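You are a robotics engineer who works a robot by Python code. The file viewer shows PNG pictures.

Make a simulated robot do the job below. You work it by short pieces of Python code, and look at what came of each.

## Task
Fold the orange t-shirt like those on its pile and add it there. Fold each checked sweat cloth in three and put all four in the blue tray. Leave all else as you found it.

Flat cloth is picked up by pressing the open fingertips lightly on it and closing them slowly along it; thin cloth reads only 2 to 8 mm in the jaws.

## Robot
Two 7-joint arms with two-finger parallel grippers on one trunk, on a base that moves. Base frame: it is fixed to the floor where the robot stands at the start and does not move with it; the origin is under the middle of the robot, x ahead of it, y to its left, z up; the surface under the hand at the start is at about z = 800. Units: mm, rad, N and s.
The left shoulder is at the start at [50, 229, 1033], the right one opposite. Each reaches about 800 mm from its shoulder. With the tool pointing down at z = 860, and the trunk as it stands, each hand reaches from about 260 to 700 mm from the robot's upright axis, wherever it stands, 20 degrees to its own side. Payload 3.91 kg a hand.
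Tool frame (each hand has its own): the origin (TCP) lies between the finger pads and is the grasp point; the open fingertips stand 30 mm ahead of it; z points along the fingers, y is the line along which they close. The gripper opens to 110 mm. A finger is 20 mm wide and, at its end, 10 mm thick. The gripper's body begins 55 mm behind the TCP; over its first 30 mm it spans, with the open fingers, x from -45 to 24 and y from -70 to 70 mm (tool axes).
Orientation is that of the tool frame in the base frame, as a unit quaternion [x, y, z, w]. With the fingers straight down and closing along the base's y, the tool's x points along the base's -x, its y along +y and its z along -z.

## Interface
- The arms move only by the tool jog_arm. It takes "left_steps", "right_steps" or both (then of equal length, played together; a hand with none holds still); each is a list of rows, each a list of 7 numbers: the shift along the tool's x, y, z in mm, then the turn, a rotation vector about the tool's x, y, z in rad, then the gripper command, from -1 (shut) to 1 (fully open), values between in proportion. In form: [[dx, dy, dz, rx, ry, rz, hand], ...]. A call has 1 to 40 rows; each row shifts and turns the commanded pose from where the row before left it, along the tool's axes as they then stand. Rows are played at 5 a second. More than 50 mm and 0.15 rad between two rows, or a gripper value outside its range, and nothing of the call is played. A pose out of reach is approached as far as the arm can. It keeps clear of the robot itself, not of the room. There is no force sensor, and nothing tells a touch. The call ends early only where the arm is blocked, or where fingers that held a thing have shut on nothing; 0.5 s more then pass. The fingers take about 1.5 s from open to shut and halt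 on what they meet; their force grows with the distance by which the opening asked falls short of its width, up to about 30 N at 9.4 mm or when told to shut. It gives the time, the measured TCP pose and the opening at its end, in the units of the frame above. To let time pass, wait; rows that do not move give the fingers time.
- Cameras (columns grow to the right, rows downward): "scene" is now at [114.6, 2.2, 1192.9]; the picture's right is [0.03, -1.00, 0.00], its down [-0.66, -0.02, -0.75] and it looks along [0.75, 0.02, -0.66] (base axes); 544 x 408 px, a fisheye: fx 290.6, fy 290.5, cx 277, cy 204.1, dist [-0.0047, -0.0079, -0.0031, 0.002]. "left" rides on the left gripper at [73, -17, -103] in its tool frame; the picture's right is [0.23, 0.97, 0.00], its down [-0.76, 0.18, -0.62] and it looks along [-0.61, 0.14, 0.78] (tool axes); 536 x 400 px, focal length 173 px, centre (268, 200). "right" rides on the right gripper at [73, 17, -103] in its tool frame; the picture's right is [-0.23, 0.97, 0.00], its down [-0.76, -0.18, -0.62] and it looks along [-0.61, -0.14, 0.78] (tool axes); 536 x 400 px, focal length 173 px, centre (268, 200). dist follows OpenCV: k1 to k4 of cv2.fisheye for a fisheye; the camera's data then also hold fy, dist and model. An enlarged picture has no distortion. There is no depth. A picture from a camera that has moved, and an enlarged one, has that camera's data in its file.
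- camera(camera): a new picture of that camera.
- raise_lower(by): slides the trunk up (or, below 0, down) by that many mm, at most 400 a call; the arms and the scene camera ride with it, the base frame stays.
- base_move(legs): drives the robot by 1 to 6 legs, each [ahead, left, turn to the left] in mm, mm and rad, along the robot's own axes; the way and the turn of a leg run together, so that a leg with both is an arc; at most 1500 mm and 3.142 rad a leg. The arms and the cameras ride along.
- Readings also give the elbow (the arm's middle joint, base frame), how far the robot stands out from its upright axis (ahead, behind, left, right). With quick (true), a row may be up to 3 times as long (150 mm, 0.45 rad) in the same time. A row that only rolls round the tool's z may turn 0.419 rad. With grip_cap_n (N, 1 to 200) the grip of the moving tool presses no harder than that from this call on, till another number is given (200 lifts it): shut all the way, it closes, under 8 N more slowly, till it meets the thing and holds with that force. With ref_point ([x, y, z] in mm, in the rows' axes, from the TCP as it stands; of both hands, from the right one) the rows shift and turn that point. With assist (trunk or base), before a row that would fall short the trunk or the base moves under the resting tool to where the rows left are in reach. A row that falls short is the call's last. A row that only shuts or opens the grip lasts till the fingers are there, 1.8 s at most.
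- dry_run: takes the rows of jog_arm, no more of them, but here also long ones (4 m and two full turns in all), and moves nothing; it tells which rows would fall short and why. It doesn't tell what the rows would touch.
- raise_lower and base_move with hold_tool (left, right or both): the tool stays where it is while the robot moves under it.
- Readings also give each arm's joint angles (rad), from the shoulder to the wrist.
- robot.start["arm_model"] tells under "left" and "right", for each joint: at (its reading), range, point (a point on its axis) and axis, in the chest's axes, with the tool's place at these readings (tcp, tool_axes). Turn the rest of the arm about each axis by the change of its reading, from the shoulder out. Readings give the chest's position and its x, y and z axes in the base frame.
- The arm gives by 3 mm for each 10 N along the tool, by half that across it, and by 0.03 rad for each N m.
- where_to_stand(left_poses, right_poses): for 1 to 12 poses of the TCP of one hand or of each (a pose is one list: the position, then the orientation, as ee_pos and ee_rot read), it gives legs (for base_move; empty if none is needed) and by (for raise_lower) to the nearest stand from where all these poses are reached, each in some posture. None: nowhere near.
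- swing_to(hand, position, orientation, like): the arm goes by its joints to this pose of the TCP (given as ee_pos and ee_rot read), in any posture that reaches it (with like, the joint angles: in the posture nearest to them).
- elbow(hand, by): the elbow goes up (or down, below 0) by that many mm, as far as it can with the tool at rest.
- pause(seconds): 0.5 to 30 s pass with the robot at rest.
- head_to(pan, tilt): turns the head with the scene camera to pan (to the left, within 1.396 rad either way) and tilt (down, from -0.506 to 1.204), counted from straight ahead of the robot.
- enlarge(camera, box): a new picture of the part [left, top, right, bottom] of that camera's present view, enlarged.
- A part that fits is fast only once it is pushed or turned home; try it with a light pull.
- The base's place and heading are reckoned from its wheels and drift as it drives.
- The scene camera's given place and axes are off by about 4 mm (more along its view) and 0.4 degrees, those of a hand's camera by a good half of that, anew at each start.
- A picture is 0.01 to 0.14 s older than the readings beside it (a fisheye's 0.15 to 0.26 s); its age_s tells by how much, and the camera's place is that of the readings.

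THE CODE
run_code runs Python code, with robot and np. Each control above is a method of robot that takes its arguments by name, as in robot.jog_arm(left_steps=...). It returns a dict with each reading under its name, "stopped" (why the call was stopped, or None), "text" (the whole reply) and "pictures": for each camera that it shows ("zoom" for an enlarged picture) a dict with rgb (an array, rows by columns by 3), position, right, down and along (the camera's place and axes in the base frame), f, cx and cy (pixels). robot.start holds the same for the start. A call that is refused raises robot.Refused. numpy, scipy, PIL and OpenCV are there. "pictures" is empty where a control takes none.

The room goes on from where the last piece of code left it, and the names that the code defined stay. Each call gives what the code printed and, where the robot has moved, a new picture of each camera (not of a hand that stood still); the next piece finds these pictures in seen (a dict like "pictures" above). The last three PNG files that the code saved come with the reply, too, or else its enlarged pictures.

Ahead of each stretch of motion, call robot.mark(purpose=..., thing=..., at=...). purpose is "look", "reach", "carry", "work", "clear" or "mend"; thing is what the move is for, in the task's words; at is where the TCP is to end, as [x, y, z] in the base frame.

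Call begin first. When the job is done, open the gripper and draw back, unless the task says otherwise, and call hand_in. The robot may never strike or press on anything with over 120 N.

Request:
begin()

```text
The code runs in /workdir/runs/start0.
clock: 0.0
left_ee_pos: [580.3, 98.3, 937.8]
left_ee_rot: [-0.003, 1.0, 0.001, 0.003]
left_width: 110.0
left_joint angles: [1.698, 0.255, -1.468, 1.011, -1.543, 1.747, -2.372]
left_elbow: [352.0, 288.1, 1073.2]
right_ee_pos: [491.3, -170.2, 1012.1]
right_ee_rot: [-0.002, 1.0, 0.0, -0.002]
right_width: 110.0
right_joint angles: [2.066, 0.593, -1.763, 1.484, -1.169, 1.7, -2.269]
right_elbow: [288.0, -385.9, 1156.0]
trunk travel left (down, up): [-253.0, 250.0]
robot x, y, heading: [-1.8, 1.1, -0.005]
stands out: [630.0, 300.0, 350.0, 460.0]
chest position: [-0.0, 0.1, 1032.5]
chest axes: [[1.0, 0.0, 0.0], [0.0, 1.0, 0.0], [0.0, 0.0, 1.0]]
head pan, tilt: [0.026, 0.716]
at 0 s; pictures: scene, right, left
```

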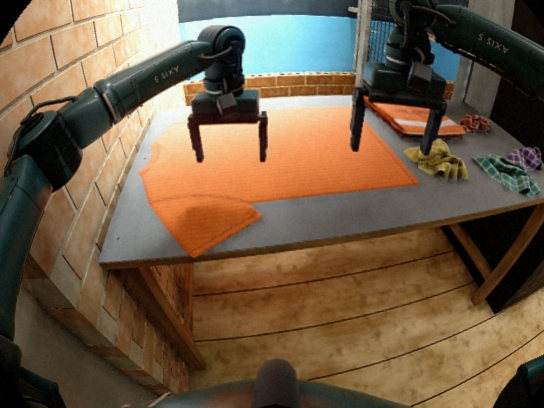

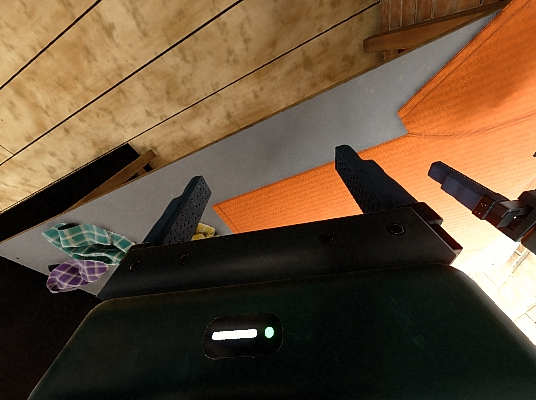

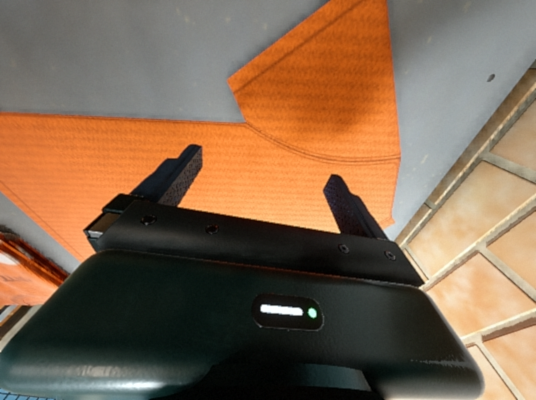

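```python
import numpy as np, cv2
from PIL import Image
print(robot.start.keys())
print(robot.start['arm_model'])
p=robot.start['pictures']['scene']
print({k:v for k,v in p.items() if k!='rgb'})
r=robot.enlarge(camera='scene',box=[350,70,544,215])
print({k:v for k,v in r['pictures']['zoom'].items() if k!='rgb'}, r['pictures']['zoom']['rgb'].shape)
r=robot.enlarge(camera='scene',box=[90,80,330,270])
r=robot.enlarge(camera='scene',box=[360,85,480,155])
```

```text
dict_keys(['stopped', 'text', 'clock', 'left_ee_pos', 'left_ee_rot', 'left_width', 'left_joint angles', 'left_elbow', 'right_ee_pos', 'right_ee_rot', 'right_width', 'right_joint angles', 'right_elbow', 'trunk travel left (down, up)', 'robot x, y, heading', 'stands out', 'chest position', 'chest axes', 'head pan, tilt', 'pictures', 'arm_model'])
{'left': {'at': [1.69855, 0.25412, -1.46817, 1.00985, -1.54357, 1.74707, -2.3726], 'range': [[-1.15192, 2.96706], [-0.40143, 2.56563], [-2.56563, 2.56563], [0.03491, 2.51327], [-2.86234, 2.86234], [-2.00713, 2.00713], [-3.00197, 3.00197]], 'point': [[50.0, 164.6, 0.0], [50.0, 229.0, 0.0], [139.3, 252.4, 11.5], [352.3, 287.7, 40.9], [434.2, 236.8, 58.7], [579.0, 97.7, 95.1], [579.3, 97.9, 40.1]], 'axis': [[0.0, -1.0, 0.0], [-0.1274, 0.0, 0.9919], [-0.96, -0.2514, -0.1233], [0.1523, -0.0991, -0.9834], [-0.7097, 0.6815, -0.1786], [0.6918, 0.7221, 0.0066], [-0.0069, -0.0025, 1.0]], 'slides': [False, False, False, False, False, False, False], 'tcp': [580.3, 98.2, -94.9], 'tool_axes': [[-1.0, -0.005, -0.0069], [-0.0051, 1.0, 0.0025], [0.0069, 0.0025, -1.0]]}, 'right': {'at': [2.0656, 0.59324, -1.76348, 1.48283, -1.16989, 1.69995, -2.26893], 'range': [[-1.15192, 2.96706], [-0.40143, 2.56563], [-2.56563, 2.56563], [0.03491, 2.51327], [-2.86234, 2.86234], [-2.00713, 2.00713], [-3.00197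, 3.00197]], 'point': [[50.0, -164.6, 0.0], [50.0, -229.0, 0.0], [117.9, -281.0, 36.6], [287.7, -386.0, 123.9], [362.2, -325.5, 143.7], [491.9, -170.1, 169.5], [491.7, -170.1, 114.5]], 'axis': [[0.0, -1.0, 0.0], [0.4749, 0.0, -0.88], [0.7296, -0.5591, 0.3938], [-0.3719, 0.1588, 0.9146], [0.6357, 0.7615, 0.1263], [-0.768, 0.6405, 0.0033], [-0.0042, 0.0001, -1.0]], 'slides': [False, False, False, False, False, False, False], 'tcp': [491.1, -170.1, -20.5], 'tool_axes': [[-1.0, -0.0029, 0.0042], [-0.0029, 1.0, 0.0002], [-0.0042, 0.0001, -1.0]]}}
{'position': array([ 114.6,    2.2, 1192.9]), 'right': array([ 0.0259, -0.9997,  0.    ]), 'down': array([-0.6556, -0.017 , -0.7549]), 'along': array([ 0.7547,  0.0195, -0.6558]), 'f': 290.6, 'cx': 277.0, 'cy': 204.1, 'fy': 290.5, 'dist': array([-0.0047, -0.0079, -0.0031,  0.002 ]), 'model': 'fisheye', 'age_s': 0.17}
{'position': array([ 114.6,    2.2, 1192.9]), 'right': array([ 0.0259, -0.9997,  0.    ]), 'down': array([-0.6556, -0.017 , -0.7549]), 'along': array([ 0.7547,  0.0195, -0.6558]), 'f': 424.3, 'cx': -109.1, 'cy': 424.3, 'age_s': 0.17} (544, 544, 3)
at 0 s; pictures: 002_zoom.png, 003_zoom.png, 004_zoom.png
```

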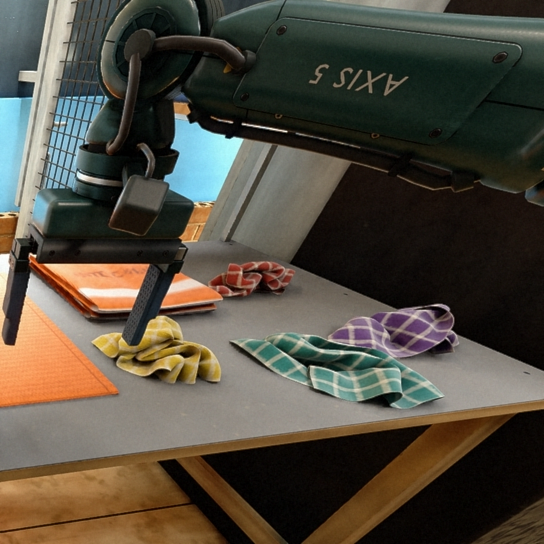

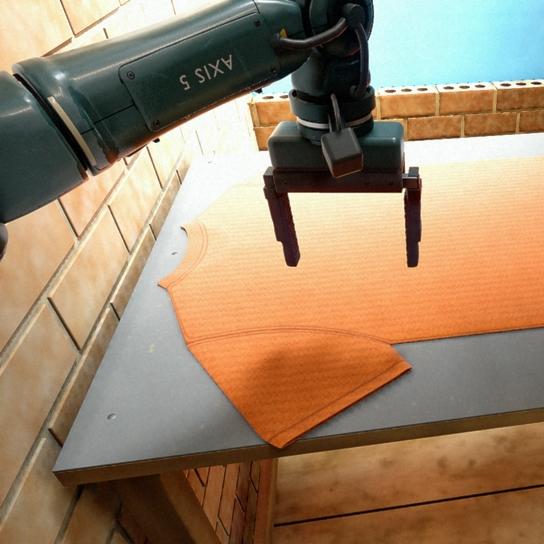

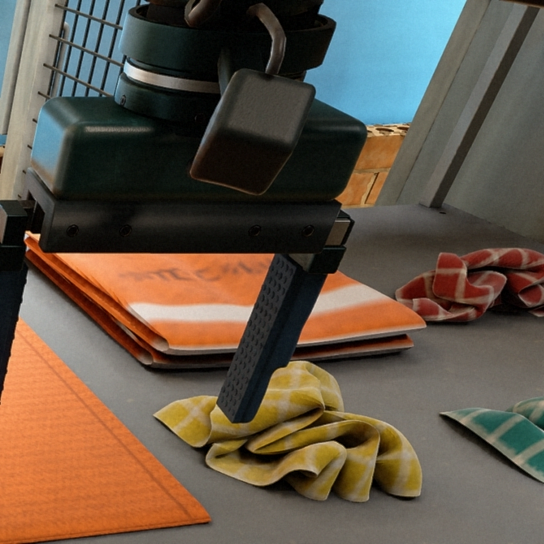

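```python
import numpy as np, cv2, json
from PIL import Image
from scipy.spatial.transform import Rotation as R
def proj(p, P):
    P=np.asarray(P,float); d=P-p['position']
    x=d@p['right']; y=d@p['down']; z=d@p['along']
    if p.get('model')=='fisheye':
        r=np.hypot(x,y); th=np.arctan2(r,z); k=p['dist']
        td=th*(1+k[0]*th**2+k[1]*th**4+k[2]*th**6+k[3]*th**8)
        s=td/np.maximum(r,1e-9)
        return np.stack([p['cx']+p['f']*x*s,p['cy']+p['fy']*y*s],-1)
    z=np.where(z>1e-3,z,np.nan)
    return np.stack([p['cx']+p['f']*x/z,p['cy']+p['f']*y/z],-1)
def ray(p,u,v):
    if p.get('model')=='fisheye':
        a=(u-p['cx'])/p['f']; b=(v-p['cy'])/p['fy']; td=np.hypot(a,b); th=td;k=p['dist']
        for i in range(20):
            th=td/(1+k[0]*th**2+k[1]*th**4+k[2]*th**6+k[3]*th**8)
        s=np.sin(th)/max(td,1e-9)
        d=a*s*p['right']+b*s*p['down']+np.cos(th)*p['along']
    else:
        d=(u-p['cx'])/p['f']*p['right']+(v-p['cy'])/p['f']*p['down']+p['along']
    return d/np.linalg.norm(d)
def hit(p,u,v,z=800):
    d=ray(p,u,v); return p['position']+d*(z-p['position'][2])/d[2]
def tri(obs):
    A=np.zeros((3,3));b=np.zeros(3)
    for p,u,v in obs:
        d=ray(p,u,v);M=np.eye(3)-np.outer(d,d);A+=M;b+=M@p['position']
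    X=np.linalg.solve(A,b)
    return X,[float(np.linalg.norm(np.cross(X-p['position'],ray(p,u,v)))) for p,u,v in obs]
def top(p,x0,x1,y0,y1,z=800,s=1.0,grid=100,name=None,gain=1.0):
    # picture: up = +x, right = -y
    xs=np.arange(x1,x0,-1/s); ys=np.arange(y1,y0,-1/s)
    X,Y=np.meshgrid(xs,ys,indexing='ij')
    uv=proj(p,np.stack([X,Y,np.full_like(X,z)],-1)).astype(np.float32)
    uv=np.nan_to_num(uv,nan=-10)
    im=cv2.remap(np.ascontiguousarray(p['rgb']),uv[...,0],uv[...,1],cv2.INTER_CUBIC)
    if gain!=1: im=np.clip(im*gain,0,255).astype(np.uint8)
    if grid:
        o=im.copy()
        for x in np.arange(np.ceil(x0/grid)*grid,x1,grid):
            r=int((x1-x)*s); cv2.line(o,(0,r),(im.shape[1],r),(255,255,255),1)
        for y in np.arange(np.ceil(y0/grid)*grid,y1,grid):
            c=int((y1-y)*s); cv2.line(o,(c,0),(c,im.shape[0]),(255,255,255),1)
        im=cv2.addWeighted(im,0.75,o,0.25,0)
        for x in np.arange(np.ceil(x0/grid)*grid,x1,grid):
            cv2.putText(im,'%d'%x,(2,int((x1-x)*s)-2),0,0.4,(0,255,255),1)
        for y in np.arange(np.ceil(y0/grid)*grid,y1,grid):
            cv2.putText(im,'%d'%y,(int((y1-y)*s)+2,12),0,0.4,(0,255,255),1)
    if name: Image.fromarray(im).save(name)
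    return im
S0=robot.start['pictures']
top(S0['scene'],250,1250,-1100,500,s=0.7,name='t0.png')
robot.mark(purpose='look',thing='blue tray',at=[491,-170,1012])
r=robot.head_to(pan=-0.85,tilt=0.55)
S1=r['pictures']; print(r['text'])
```

```text
clock: 1.6
left_ee_pos: [580.3, 98.3, 937.8]
left_ee_rot: [-0.003, 1.0, 0.001, 0.003]
left_width: 110.0
left_joint angles: [1.698, 0.255, -1.468, 1.011, -1.543, 1.747, -2.372]
left_elbow: [352.0, 288.1, 1073.2]
right_ee_pos: [491.3, -170.2, 1012.2]
right_ee_rot: [-0.002, 1.0, 0.0, -0.002]
right_width: 110.0
right_joint angles: [2.066, 0.593, -1.763, 1.484, -1.169, 1.7, -2.269]
right_elbow: [288.0, -385.9, 1156.0]
trunk travel left (down, up): [-253.0, 250.0]
robot x, y, heading: [-1.8, 1.1, -0.005]
stands out: [630.0, 300.0, 350.0, 460.0]
chest position: [-0.0, 0.1, 1032.5]
chest axes: [[1.0, 0.0, 0.0], [0.0, 1.0, 0.0], [0.0, 0.0, 1.0]]
head pan, tilt: [-0.852, 0.552]
at 2 s; pictures: scene, t0.png
```

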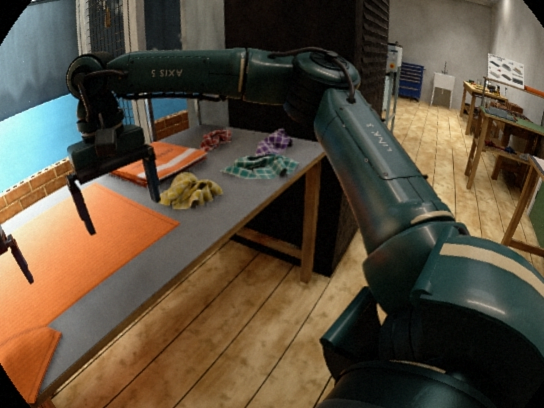

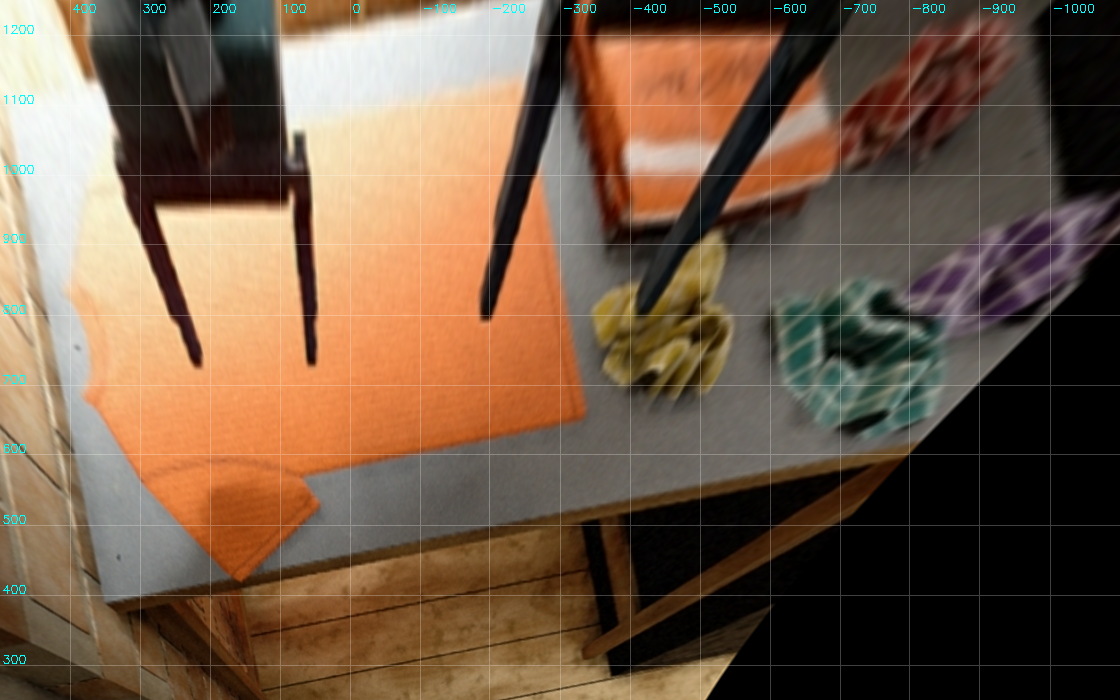

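```python
r=robot.enlarge(camera='scene',box=[380,20,544,200])
r=robot.enlarge(camera='scene',box=[110,110,330,220])
top(S1['scene'],350,1450,-1300,0,s=0.7,name='t0.png')
z=robot.enlarge(camera='scene',box=[450,60,544,200])['pictures']['zoom']
Image.fromarray(z['rgb']).save('a.png')
z=robot.enlarge(camera='scene',box=[110,110,230,220])['pictures']['zoom']
Image.fromarray(z['rgb']).save('b.png')
```

```text
Traceback (most recent call last):
  File "code3", line 4, in <module>
    top(S1['scene'],350,1450,-1300,0,s=0.7,name='t0.png')
        ~~^^^^^^^^^
KeyError: 'scene'
at 2 s; pictures: 007_zoom.png, 008_zoom.png
```

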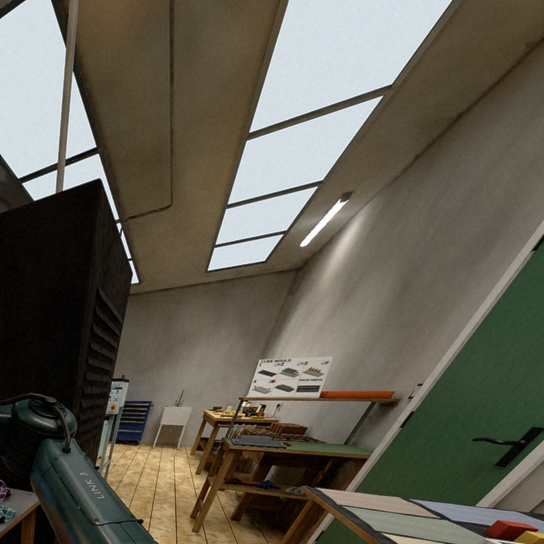

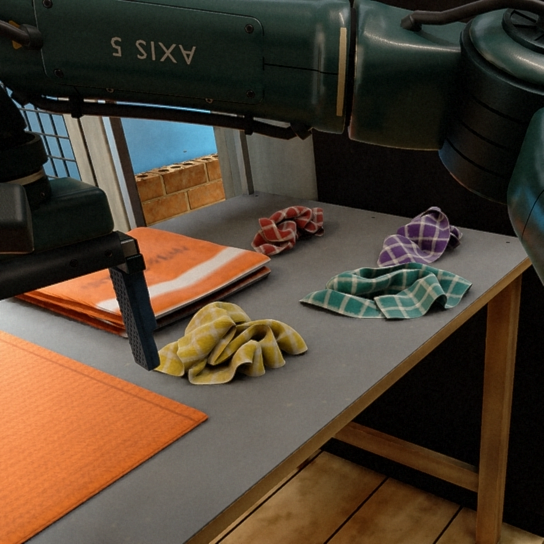

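```python
S1=seen['scene'] if 'scene' in seen else robot.camera(camera='scene')['pictures']['scene']
top(S1,350,1450,-1300,0,s=0.7,name='t0.png')
robot.head_to(pan=-1.39,tilt=0.35)
S2=robot.camera(camera='scene')['pictures']['scene']
z=robot.enlarge(camera='scene',box=[360,90,544,300])['pictures']['zoom']
Image.fromarray(z['rgb']).save('b.png')
```

```text
at 3 s; pictures: scene, t0.png, b.png
```

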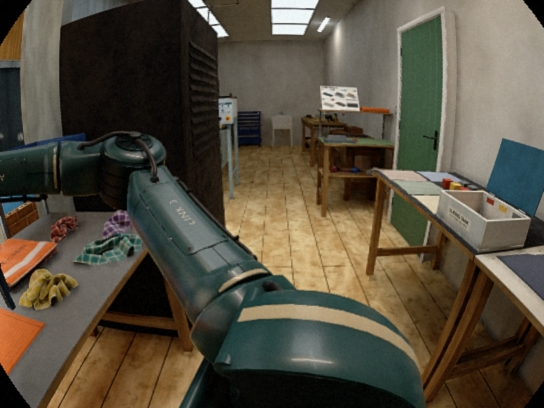

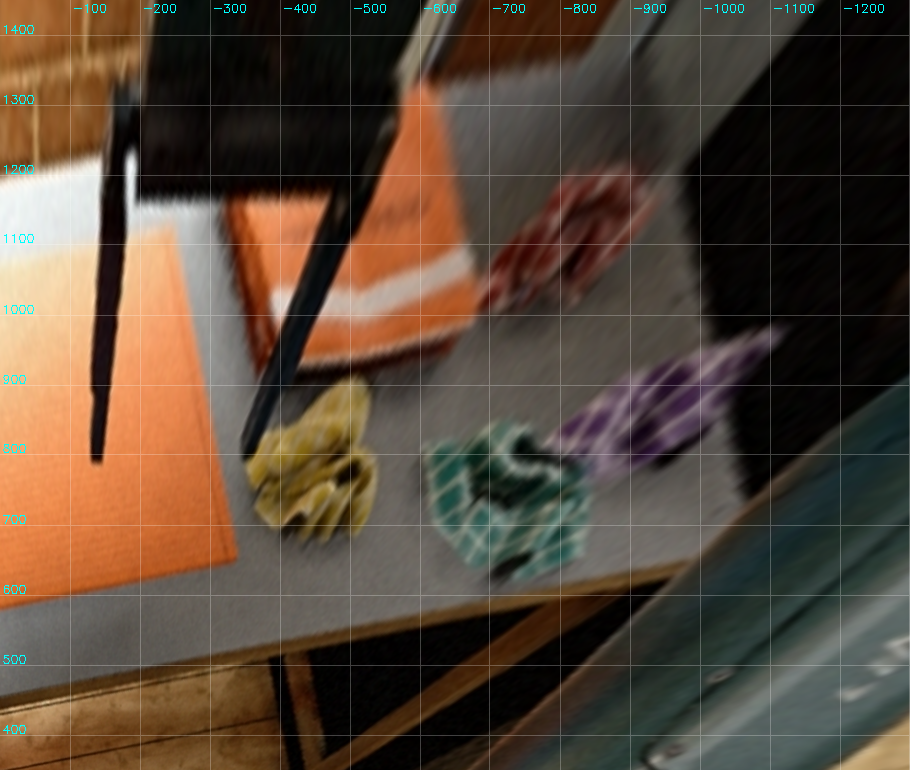

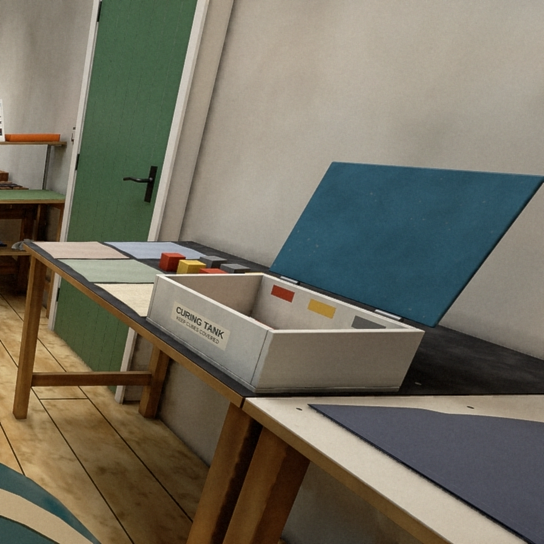

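```python
z=robot.enlarge(camera='scene',box=[0,100,130,230])['pictures']['zoom']
Image.fromarray(z['rgb']).save('b.png')
robot.head_to(pan=-0.5,tilt=0.2)
S3=robot.camera(camera='scene')['pictures']['scene']
```

```text
at 5 s; pictures: scene, b.png
```

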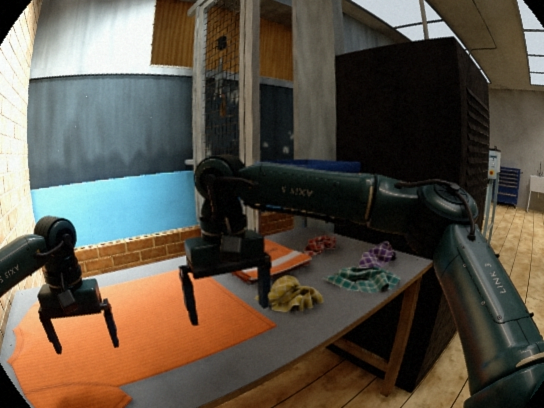

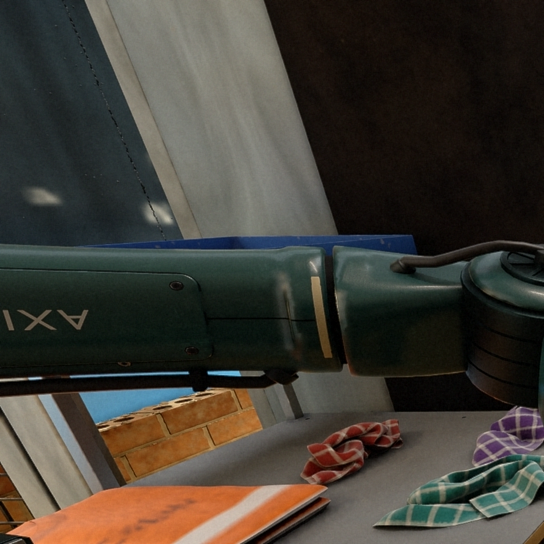

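```python
robot.head_to(pan=0.9,tilt=0.8)
S4=robot.camera(camera='scene')['pictures']['scene']
top(S4,-700,1200,-500,1100,z=0,s=0.5,name='t0.png')
```

```text
at 6 s; pictures: scene, t0.png
```

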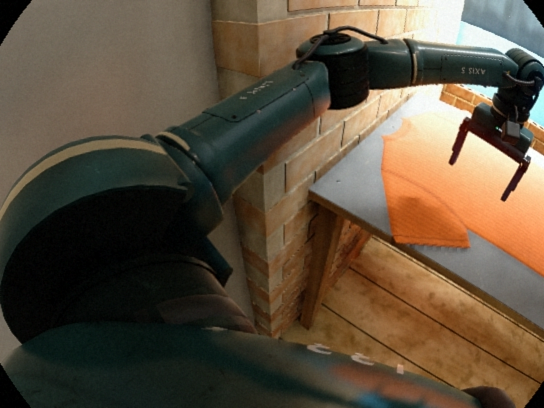

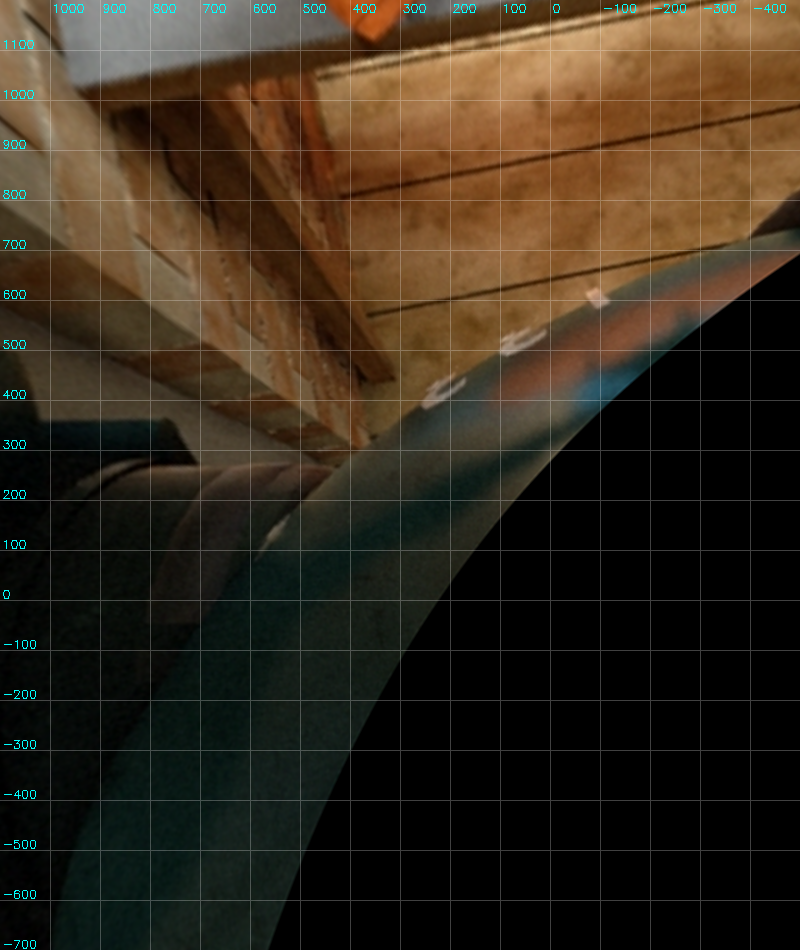

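```python
for uv in [(309,190),(420,100)]: print(hit(S4,*uv))
for uv in [(99,263),(300,238),(450,219),(535,201)]: print(hit(S0['scene'],*uv))
robot.mark(purpose='look',thing='orange t-shirt, its pile and the blue tray',at=[520,-60,1190])
robot.head_to(pan=0,tilt=0.85)
r=robot.raise_lower(by=240)
print(r['text'])
```

```text
[386.15792014 349.82922845 800.        ]
[1033.15728867  448.06761178  800.        ]
[387.58880874 347.11177356 800.        ]
[473.32817672 -30.6026839  800.        ]
[ 526.48755827 -369.20267371  800.        ]
[ 600.48466958 -748.31625751  800.        ]
clock: 11.6
left_ee_pos: [580.2, 98.0, 1176.6]
left_ee_rot: [-0.003, 1.0, 0.002, 0.003]
left_width: 110.0
left_joint angles: [1.7, 0.255, -1.475, 1.011, -1.539, 1.744, -2.372]
left_elbow: [352.0, 288.0, 1313.0]
right_ee_pos: [491.2, -170.4, 1251.5]
right_ee_rot: [-0.001, 1.0, 0.0, -0.003]
right_width: 110.0
right_joint angles: [2.068, 0.593, -1.768, 1.484, -1.168, 1.698, -2.271]
right_elbow: [287.2, -386.0, 1396.8]
trunk travel left (down, up): [-493.0, 10.0]
robot x, y, heading: [-1.8, 1.1, -0.005]
stands out: [630.0, 300.0, 350.0, 460.0]
chest position: [0.0, -0.1, 1272.1]
chest axes: [[1.0, 0.0, -0.0002], [0.0, 1.0, 0.0001], [0.0002, -0.0001, 1.0]]
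head pan, tilt: [0.0, 0.852]
at 12 s; pictures: scene, right, left
```

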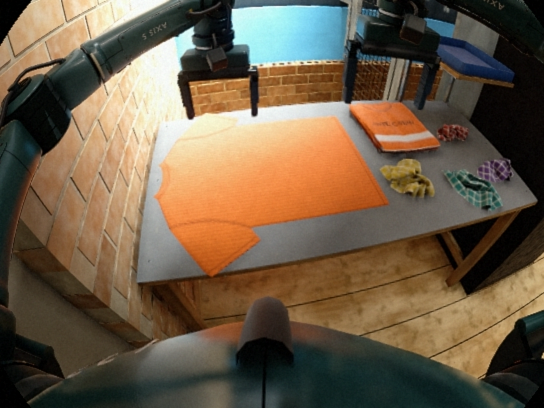

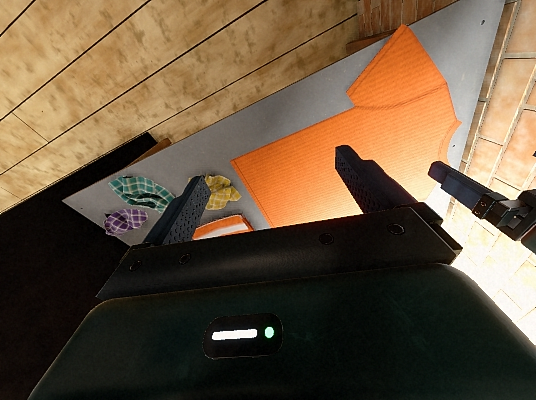

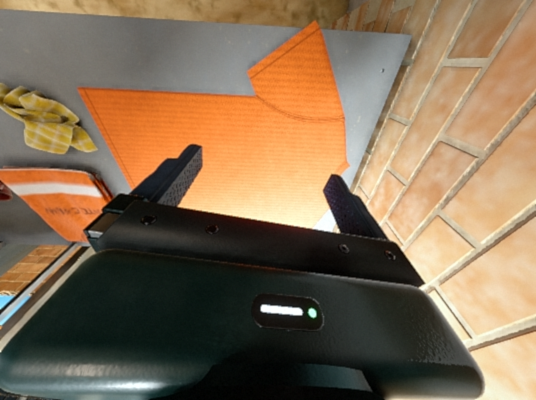

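```python
S5=seen['scene']; SL5=seen['left']; SR5=seen['right']
def zoom(box,cam='scene',name=None):
    z=robot.enlarge(camera=cam,box=[int(b) for b in box])['pictures']['zoom']
    if name: Image.fromarray(z['rgb']).save(name)
    return z
Zp=zoom([345,85,445,165],name='a.png')
Zt=zoom([420,20,530,110],name='b.png')
Zs=zoom([135,95,400,290],name='c.png')
for uv in [(137,283),(160,122),(537,202),(443,101)]: print(hit(S5,*uv))
```

```text
[388.84482727 351.20579622 800.        ]
[1115.8258681   496.03267813  800.        ]
[  662.62213497 -1057.82990506   800.        ]
[1386.85637734 -891.77608688  800.        ]
at 12 s; pictures: a.png, b.png, c.png
```

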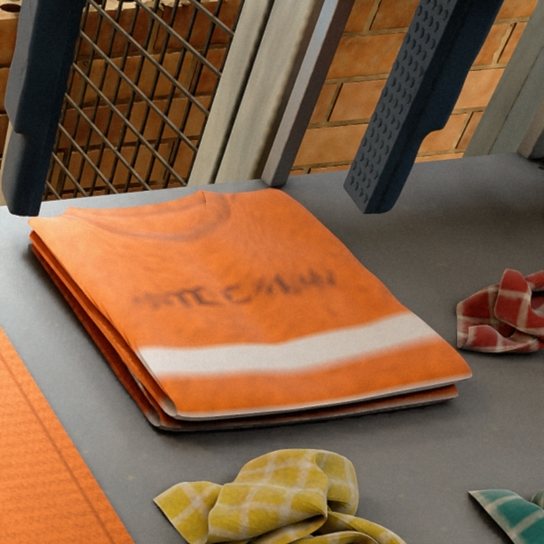

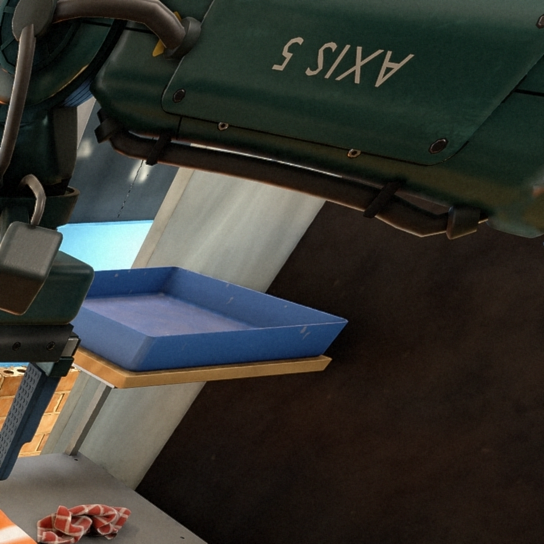

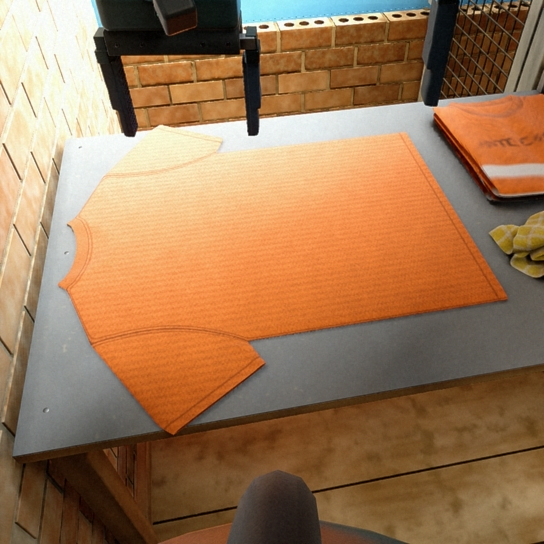

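```python
A=0.192
def RT(): return R.from_euler('z',A).as_matrix()
def W(p): return RT()@np.asarray(p,float)     # table -> world
def T(p): return RT().T@np.asarray(p,float)   # world -> table
def tp(p):
    q=dict(p)
    for k in ['position','right','down','along']: q[k]=T(p[k])
    return q
np.set_printoptions(precision=1,suppress=True,linewidth=150)
top(tp(Zs),400,1280,-520,340,s=1.1,name='a.png')
top(tp(Zp),750,1280,-900,-420,z=825,s=1.8,grid=50,name='b.png')
top(tp(S5),400,1280,-1250,340,s=0.75,name='c.png')
print('table');
for uv in [(137,283),(160,122),(537,202),(443,101)]: print(T(hit(S5,*uv)))
print('shirt')
for n,uv in dict(neckN=(59,286),neckF=(68,223),shN=(93,346),slN1=(173,435),slN2=(265,364),pitN=(249,340),hemN=(509,300),hemF=(407,132),pitF=(219,152),slF2=(223,139),slF1=(161,125),shF=(104,176)).items(): print(n,T(hit(Zs,*uv)))
```

```text
table
[448.7 270.6 800. ]
[1190.  274.  800.]
[  448.6 -1164.8   800. ]
[ 1191.2 -1140.    800. ]
shirt
neckN [737.4 242.6 800. ]
neckF [894.3 242.1 800. ]
shN [604.5 182.  800. ]
slN1 [440.1  73.1 800. ]
slN2 [525.3 -59.7 800. ]
pitN [571.6 -43.1 800. ]
hemN [ 570.8 -455.   800. ]
hemF [1065.3 -458.1  800. ]
pitF [1067.2  -47.5  800. ]
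slF2 [1114.7  -60.7  800. ]
slF1 [1197.3   68.6  800. ]
shF [1027.3  184.5  800. ]
at 12 s; pictures: a.png, b.png, c.png
```

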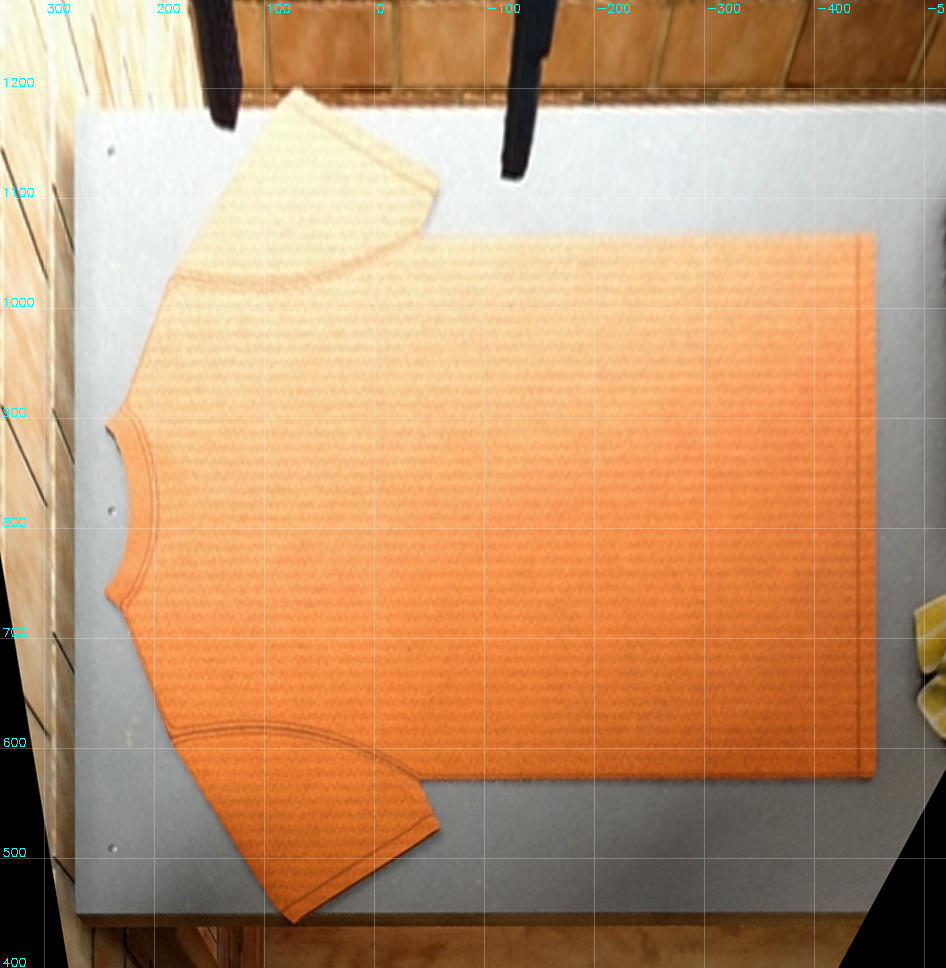

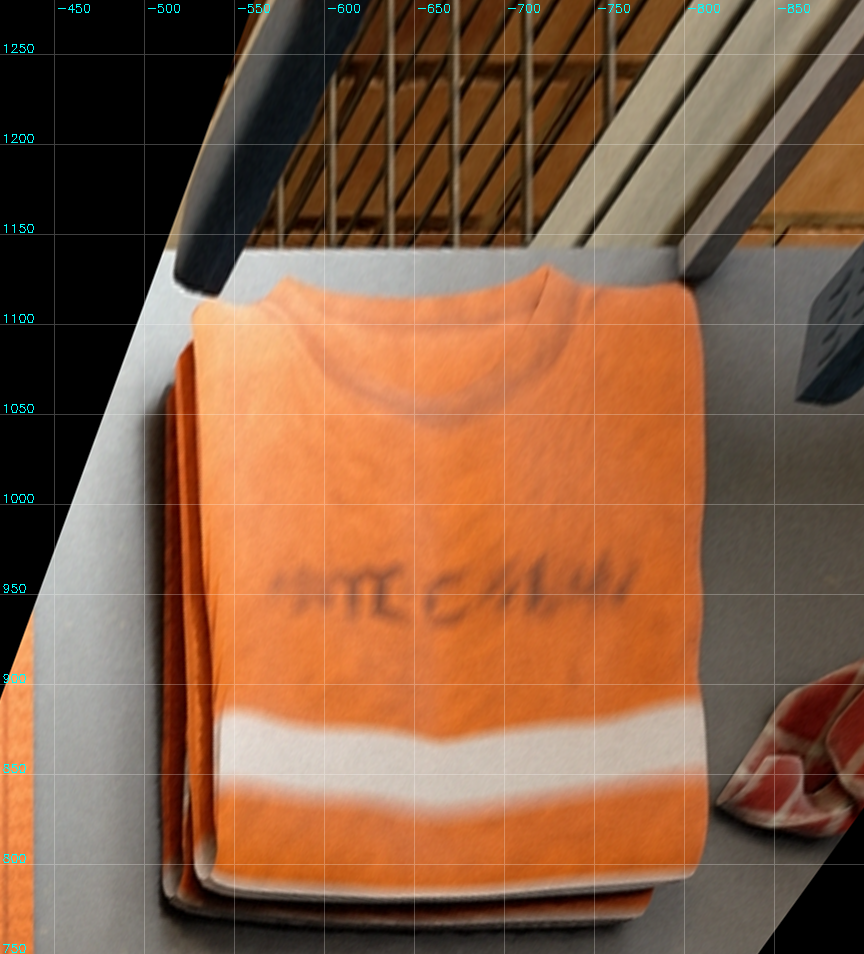

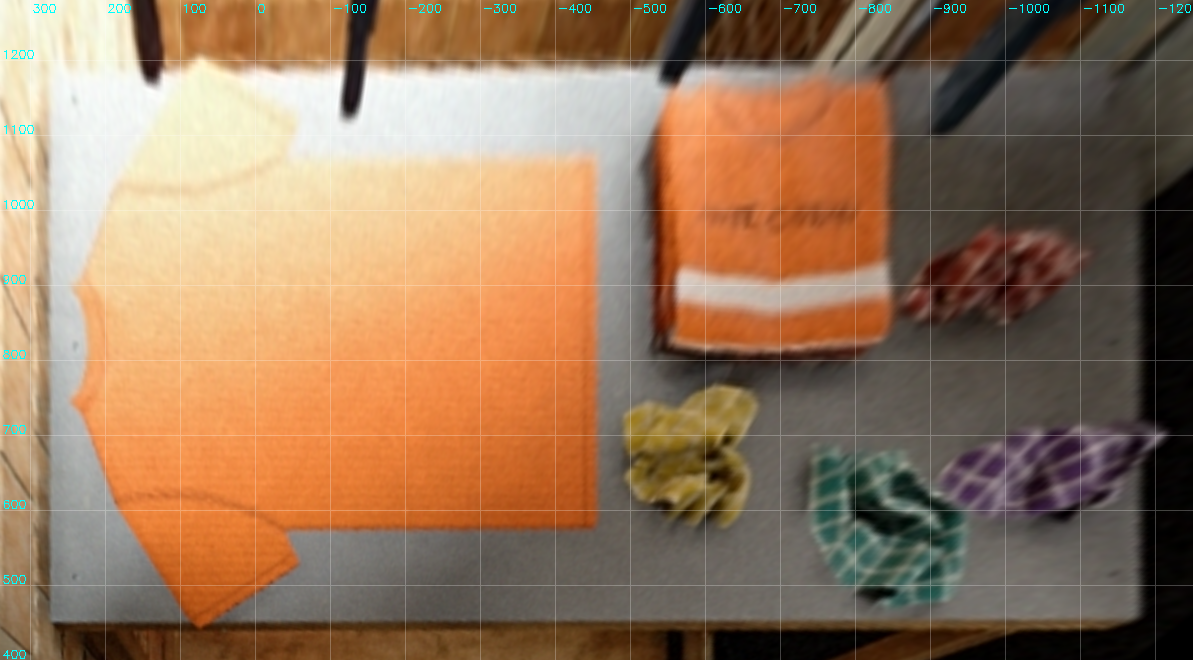

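```python
def Rtool(yaw=0,tilt=0,roll=0):
    # in table axes; tool down, closing along v; roll about own z (about up), then tilt forward (fingers point away), then yaw about up
    R0=np.array([[-1,0,0],[0,1,0],[0,0,-1.]])
    return R.from_euler('z',yaw,degrees=True).as_matrix()@R.from_euler('y',-tilt,degrees=True).as_matrix()@R.from_euler('z',roll,degrees=True).as_matrix()@R0
def pose_w(p,Rm): return list(map(float,W(p)))+list(map(float,R.from_matrix(RT()@Rm).as_quat()))
for u in [700,800,850,900,950,1000,1050,1100]:
  for tilt in [0,45]:
    try:
        r=robot.where_to_stand(left_poses=[pose_w([u,-150,830],Rtool(0,tilt))],right_poses=[pose_w([u,-550,830],Rtool(0,tilt))])
        print(u,tilt,r['text'].replace('\n',' | '))
    except Exception as e: print(u,tilt,e)
```

```text
700 0 legs: [[300.0, -75.0, 0.0]] | by: -100.0
700 45 legs: [[150.0, -75.0, 0.0]] | by: -200.0
800 0 legs: [[375.0, -300.0, 0.0], [0.0, 0.0, 0.262]] | by: -100.0
800 45 legs: [[300.0, -75.0, 0.0]] | by: -100.0
850 0 legs: [[375.0, -300.0, 0.0], [0.0, 0.0, 0.262]] | by: -200.0
850 45 legs: [[300.0, -75.0, 0.0]] | by: -200.0
900 0 legs: [[375.0, -300.0, 0.0], [0.0, 0.0, 0.262]] | by: -200.0
900 45 legs: [[375.0, -300.0, 0.0], [0.0, 0.0, 0.262]] | by: -100.0
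950 0 legs: None | by: None
950 45 legs: [[375.0, -300.0, 0.0], [0.0, 0.0, 0.262]] | by: -200.0
1000 0 legs: None | by: None
1000 45 legs: [[375.0, -300.0, 0.0], [0.0, 0.0, 0.262]] | by: -200.0
1050 0 legs: None | by: None
1050 45 legs: None | by: None
1100 0 legs: None | by: None
1100 45 legs: None | by: None
at 12 s; pictures: scene
```

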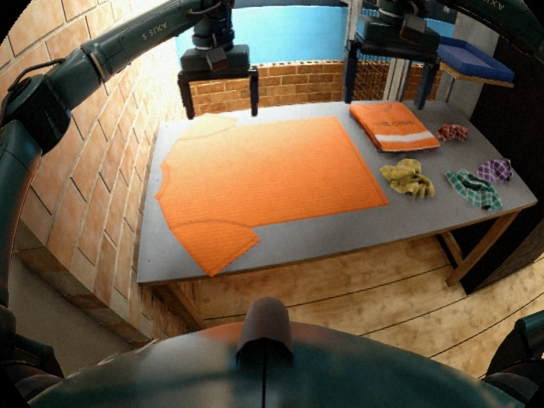

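```python
res=set()
for v in [-100,-250,-400,-550,-700,-850]:
  for u in [880,910,930,950,970]:
    r=robot.where_to_stand(left_poses=[pose_w([u,v,830],Rtool(0,0))])
    if r.get('legs'):
        l=r['legs']; p=T([l[0][0]-1.8,l[0][1]+1.1,0]); print(v,u,l,r['by'],p)
    else: print(v,u,None)
```

```text
-100 880 [[300.0, -150.0, 0.0], [0.0, 0.0, -0.262]] -200.0 [ 264.3 -203.1    0. ]
-100 910 [[225.0, 0.0, 0.0], [0.0, 0.0, -1.047]] -100.0 [219.3 -41.5   0. ]
-100 930 [[225.0, 0.0, 0.0], [0.0, 0.0, -1.047]] -200.0 [219.3 -41.5   0. ]
-100 950 [[225.0, 0.0, 0.0], [0.0, 0.0, -1.047]] -200.0 [219.3 -41.5   0. ]
-100 970 [[300.0, -150.0, 0.0], [0.0, 0.0, -1.047]] -400.0 [ 264.3 -203.1    0. ]
-250 880 [[375.0, -375.0, 0.0]] -200.0 [ 295.  -438.2    0. ]
-250 910 [[300.0, -300.0, 0.0], [0.0, 0.0, -0.524]] -200.0 [ 235.7 -350.3    0. ]
-250 930 [[300.0, -300.0, 0.0], [0.0, 0.0, -1.047]] -100.0 [ 235.7 -350.3    0. ]
-250 950 [[300.0, -300.0, 0.0], [0.0, 0.0, -1.047]] -200.0 [ 235.7 -350.3    0. ]
-250 970 [[300.0, -150.0, 0.0], [0.0, 0.0, -1.047]] -400.0 [ 264.3 -203.1    0. ]
-400 880 [[300.0, -375.0, 0.0], [0.0, 0.0, -0.524]] -200.0 [ 221.4 -423.9    0. ]
-400 910 [[300.0, -300.0, 0.0], [0.0, 0.0, -1.047]] -100.0 [ 235.7 -350.3    0. ]
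-400 930 [[300.0, -300.0, 0.0], [0.0, 0.0, -1.047]] -100.0 [ 235.7 -350.3    0. ]
-400 950 [[300.0, -300.0, 0.0], [0.0, 0.0, -1.047]] -200.0 [ 235.7 -350.3    0. ]
-400 970 [[300.0, -300.0, 0.0], [0.0, 0.0, -1.047]] -200.0 [ 235.7 -350.3    0. ]
-550 880 [[375.0, -525.0, 0.0], [0.0, 0.0, -0.262]] -200.0 [ 266.4 -585.5    0. ]
-550 910 [[300.0, -375.0, 0.0], [0.0, 0.0, -1.047]] -200.0 [ 221.4 -423.9    0. ]
-550 930 [[300.0, -375.0, 0.0], [0.0, 0.0, -1.047]] -200.0 [ 221.4 -423.9    0. ]
-550 950 [[300.0, -375.0, 0.0], [0.0, 0.0, -1.047]] -200.0 [ 221.4 -423.9    0. ]
-550 970 [[300.0, -375.0, 0.0], [0.0, 0.0, -1.047]] -200.0 [ 221.4 -423.9    0. ]
-700 880 [[375.0, -675.0, 0.0], [0.0, 0.0, -0.524]] -100.0 [ 237.7 -732.7    0. ]
-700 910 [[375.0, -675.0, 0.0], [0.0, 0.0, -0.524]] -200.0 [ 237.7 -732.7    0. ]
-700 930 [[375.0, -675.0, 0.0], [0.0, 0.0, -1.047]] -100.0 [ 237.7 -732.7    0. ]
-700 950 [[375.0, -675.0, 0.0], [0.0, 0.0, -1.047]] -200.0 [ 237.7 -732.7    0. ]
-700 970 [[375.0, -675.0, 0.0], [0.0, 0.0, -1.047]] -200.0 [ 237.7 -732.7    0. ]
-850 880 [[375.0, -675.0, 0.0], [0.0, 0.0, -1.047]] -100.0 [ 237.7 -732.7    0. ]
-850 910 [[375.0, -675.0, 0.0], [0.0, 0.0, -1.047]] -100.0 [ 237.7 -732.7    0. ]
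-850 930 [[375.0, -675.0, 0.0], [0.0, 0.0, -1.047]] -200.0 [ 237.7 -732.7    0. ]
-850 950 [[375.0, -675.0, 0.0], [0.0, 0.0, -1.047]] -200.0 [ 237.7 -732.7    0. ]
-850 970 [[375.0, -675.0, 0.0], [0.0, 0.0, -1.047]] -200.0 [ 237.7 -732.7    0. ]
at 12 s; pictures: scene
```

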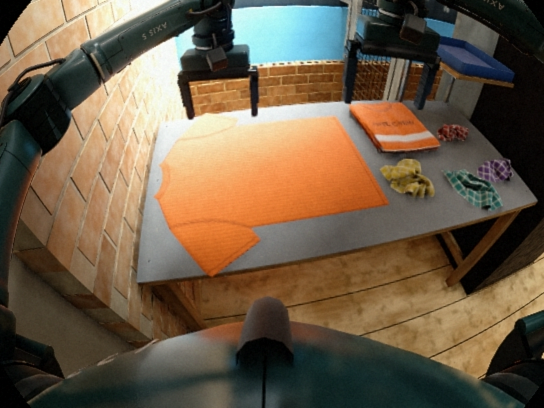

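```python
def big(p,box,s,name):
    im=Image.fromarray(p['rgb']).crop(box).resize((int((box[2]-box[0])*s),int((box[3]-box[1])*s)),Image.BICUBIC)
    a=np.array(im)
    for x in range((box[0]//20+1)*20,box[2],20):
        cv2.line(a,(int((x-box[0]+.5)*s),0),(int((x-box[0]+.5)*s),8),(0,255,255),1); cv2.putText(a,str(x),(int((x-box[0])*s)-10,20),0,0.35,(0,255,255),1)
    for y in range((box[1]//20+1)*20,box[3],20):
        cv2.line(a,(0,int((y-box[1]+.5)*s)),(8,int((y-box[1]+.5)*s)),(0,255,255),1); cv2.putText(a,str(y),(10,int((y-box[1])*s)+4),0,0.35,(0,255,255),1)
    Image.fromarray(a).save(name)
# table corner / shirt corner triangulation from two trunk heights
s0=tp(S0['scene']); s5=tp(S5)
print(tri([(s0,99,263),(s5,137,283)]))
print(tri([(s0,419,184),(tp(Zs),509,300)]))
print(tri([(s0,193,258),(tp(Zs),173,435)]))
print(tri([(tp(S0['left']),227,79),(tp(Zs),265,364),(tp(S0['right']),397,112)]))
print(tri([(tp(S0['right']),213,207),(tp(Zs),509,300),(tp(SL5),78,88)]))
# wall edges: directions in plan
s4=tp(S4)
for uv in [(258,25),(263,170),(270,330),(213,30),(220,90),(240,250),(256,328)]:
    d=ray(s4,*uv); print(uv,s4['position'],np.degrees(np.arctan2(d[1],d[0])),hit(s4,*uv,z=0))
for uv,z in [((347,320),1180),((152,337),1180),((172,267),1180),((331,358),1120),((125,377),1120)]:
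    print(uv,[hit(tp(Zt),*uv,z=zz) for zz in (1100,1150,1200)])
big(S3,(230,120,400,270),5,'a.png')
```

```text
(array([454.8, 274.7, 789.9]), [0.7631733782459594, 0.7631733782458612])
(array([ 570.4, -451. ,  803. ]), [2.5906650467870014, 2.5906650467868633])
(array([437.5,  73.2, 804.3]), [0.7736774783369507, 0.7736774783369956])
(array([527.8, -60.6, 798.4]), [3.71792848318848, 1.3650597473353128, 2.472192975369177])
(array([ 582.6, -467.9,  786.1]), [1.4602360267610208, 2.648039600966626, 1.2892302770792052])
(258, 25) [  90.6   47.5 1185.9] 44.20107196670547 [4789.2 4616.8    0. ]
(263, 170) [  90.6   47.5 1185.9] 44.16608201542672 [1142.  1068.7    0. ]
(270, 330) [  90.6   47.5 1185.9] 44.65624463217043 [388.  341.3   0. ]
(213, 30) [  90.6   47.5 1185.9] 52.726986563510735 [3951.4 5120.5    0. ]
(220, 90) [  90.6   47.5 1185.9] 52.49747910722746 [1833.5 2318.7    0. ]
(240, 250) [  90.6   47.5 1185.9] 53.11524894618622 [603.7 731.2   0. ]
(256, 328) [  90.6   47.5 1185.9] 52.385144509254026 [355.8 391.6   0. ]
(347, 320) [array([ 1040.2, -1468.8,  1100. ]), array([  894.8, -1243.3,  1150. ]), array([  749.4, -1017.9,  1200. ])]
(152, 337) [array([ 1026.3, -1029.2,  1100. ]), array([ 883. , -872.2, 1150. ]), array([ 739.8, -715.2, 1200. ])]
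(172, 267) [array([ 1463. , -1452.7,  1100. ]), array([ 1251.8, -1229.7,  1150. ]), array([ 1040.5, -1006.8,  1200. ])]
(331, 358) [array([  876.9, -1245. ,  1100. ]), array([  756.9, -1054.3,  1150. ]), array([ 636.9, -863.7, 1200. ])]
(125, 377) [array([ 869.7, -848.9, 1100. ]), array([ 750.8, -719.9, 1150. ]), array([ 632., -591., 1200.])]
at 12 s; pictures: a.png
```

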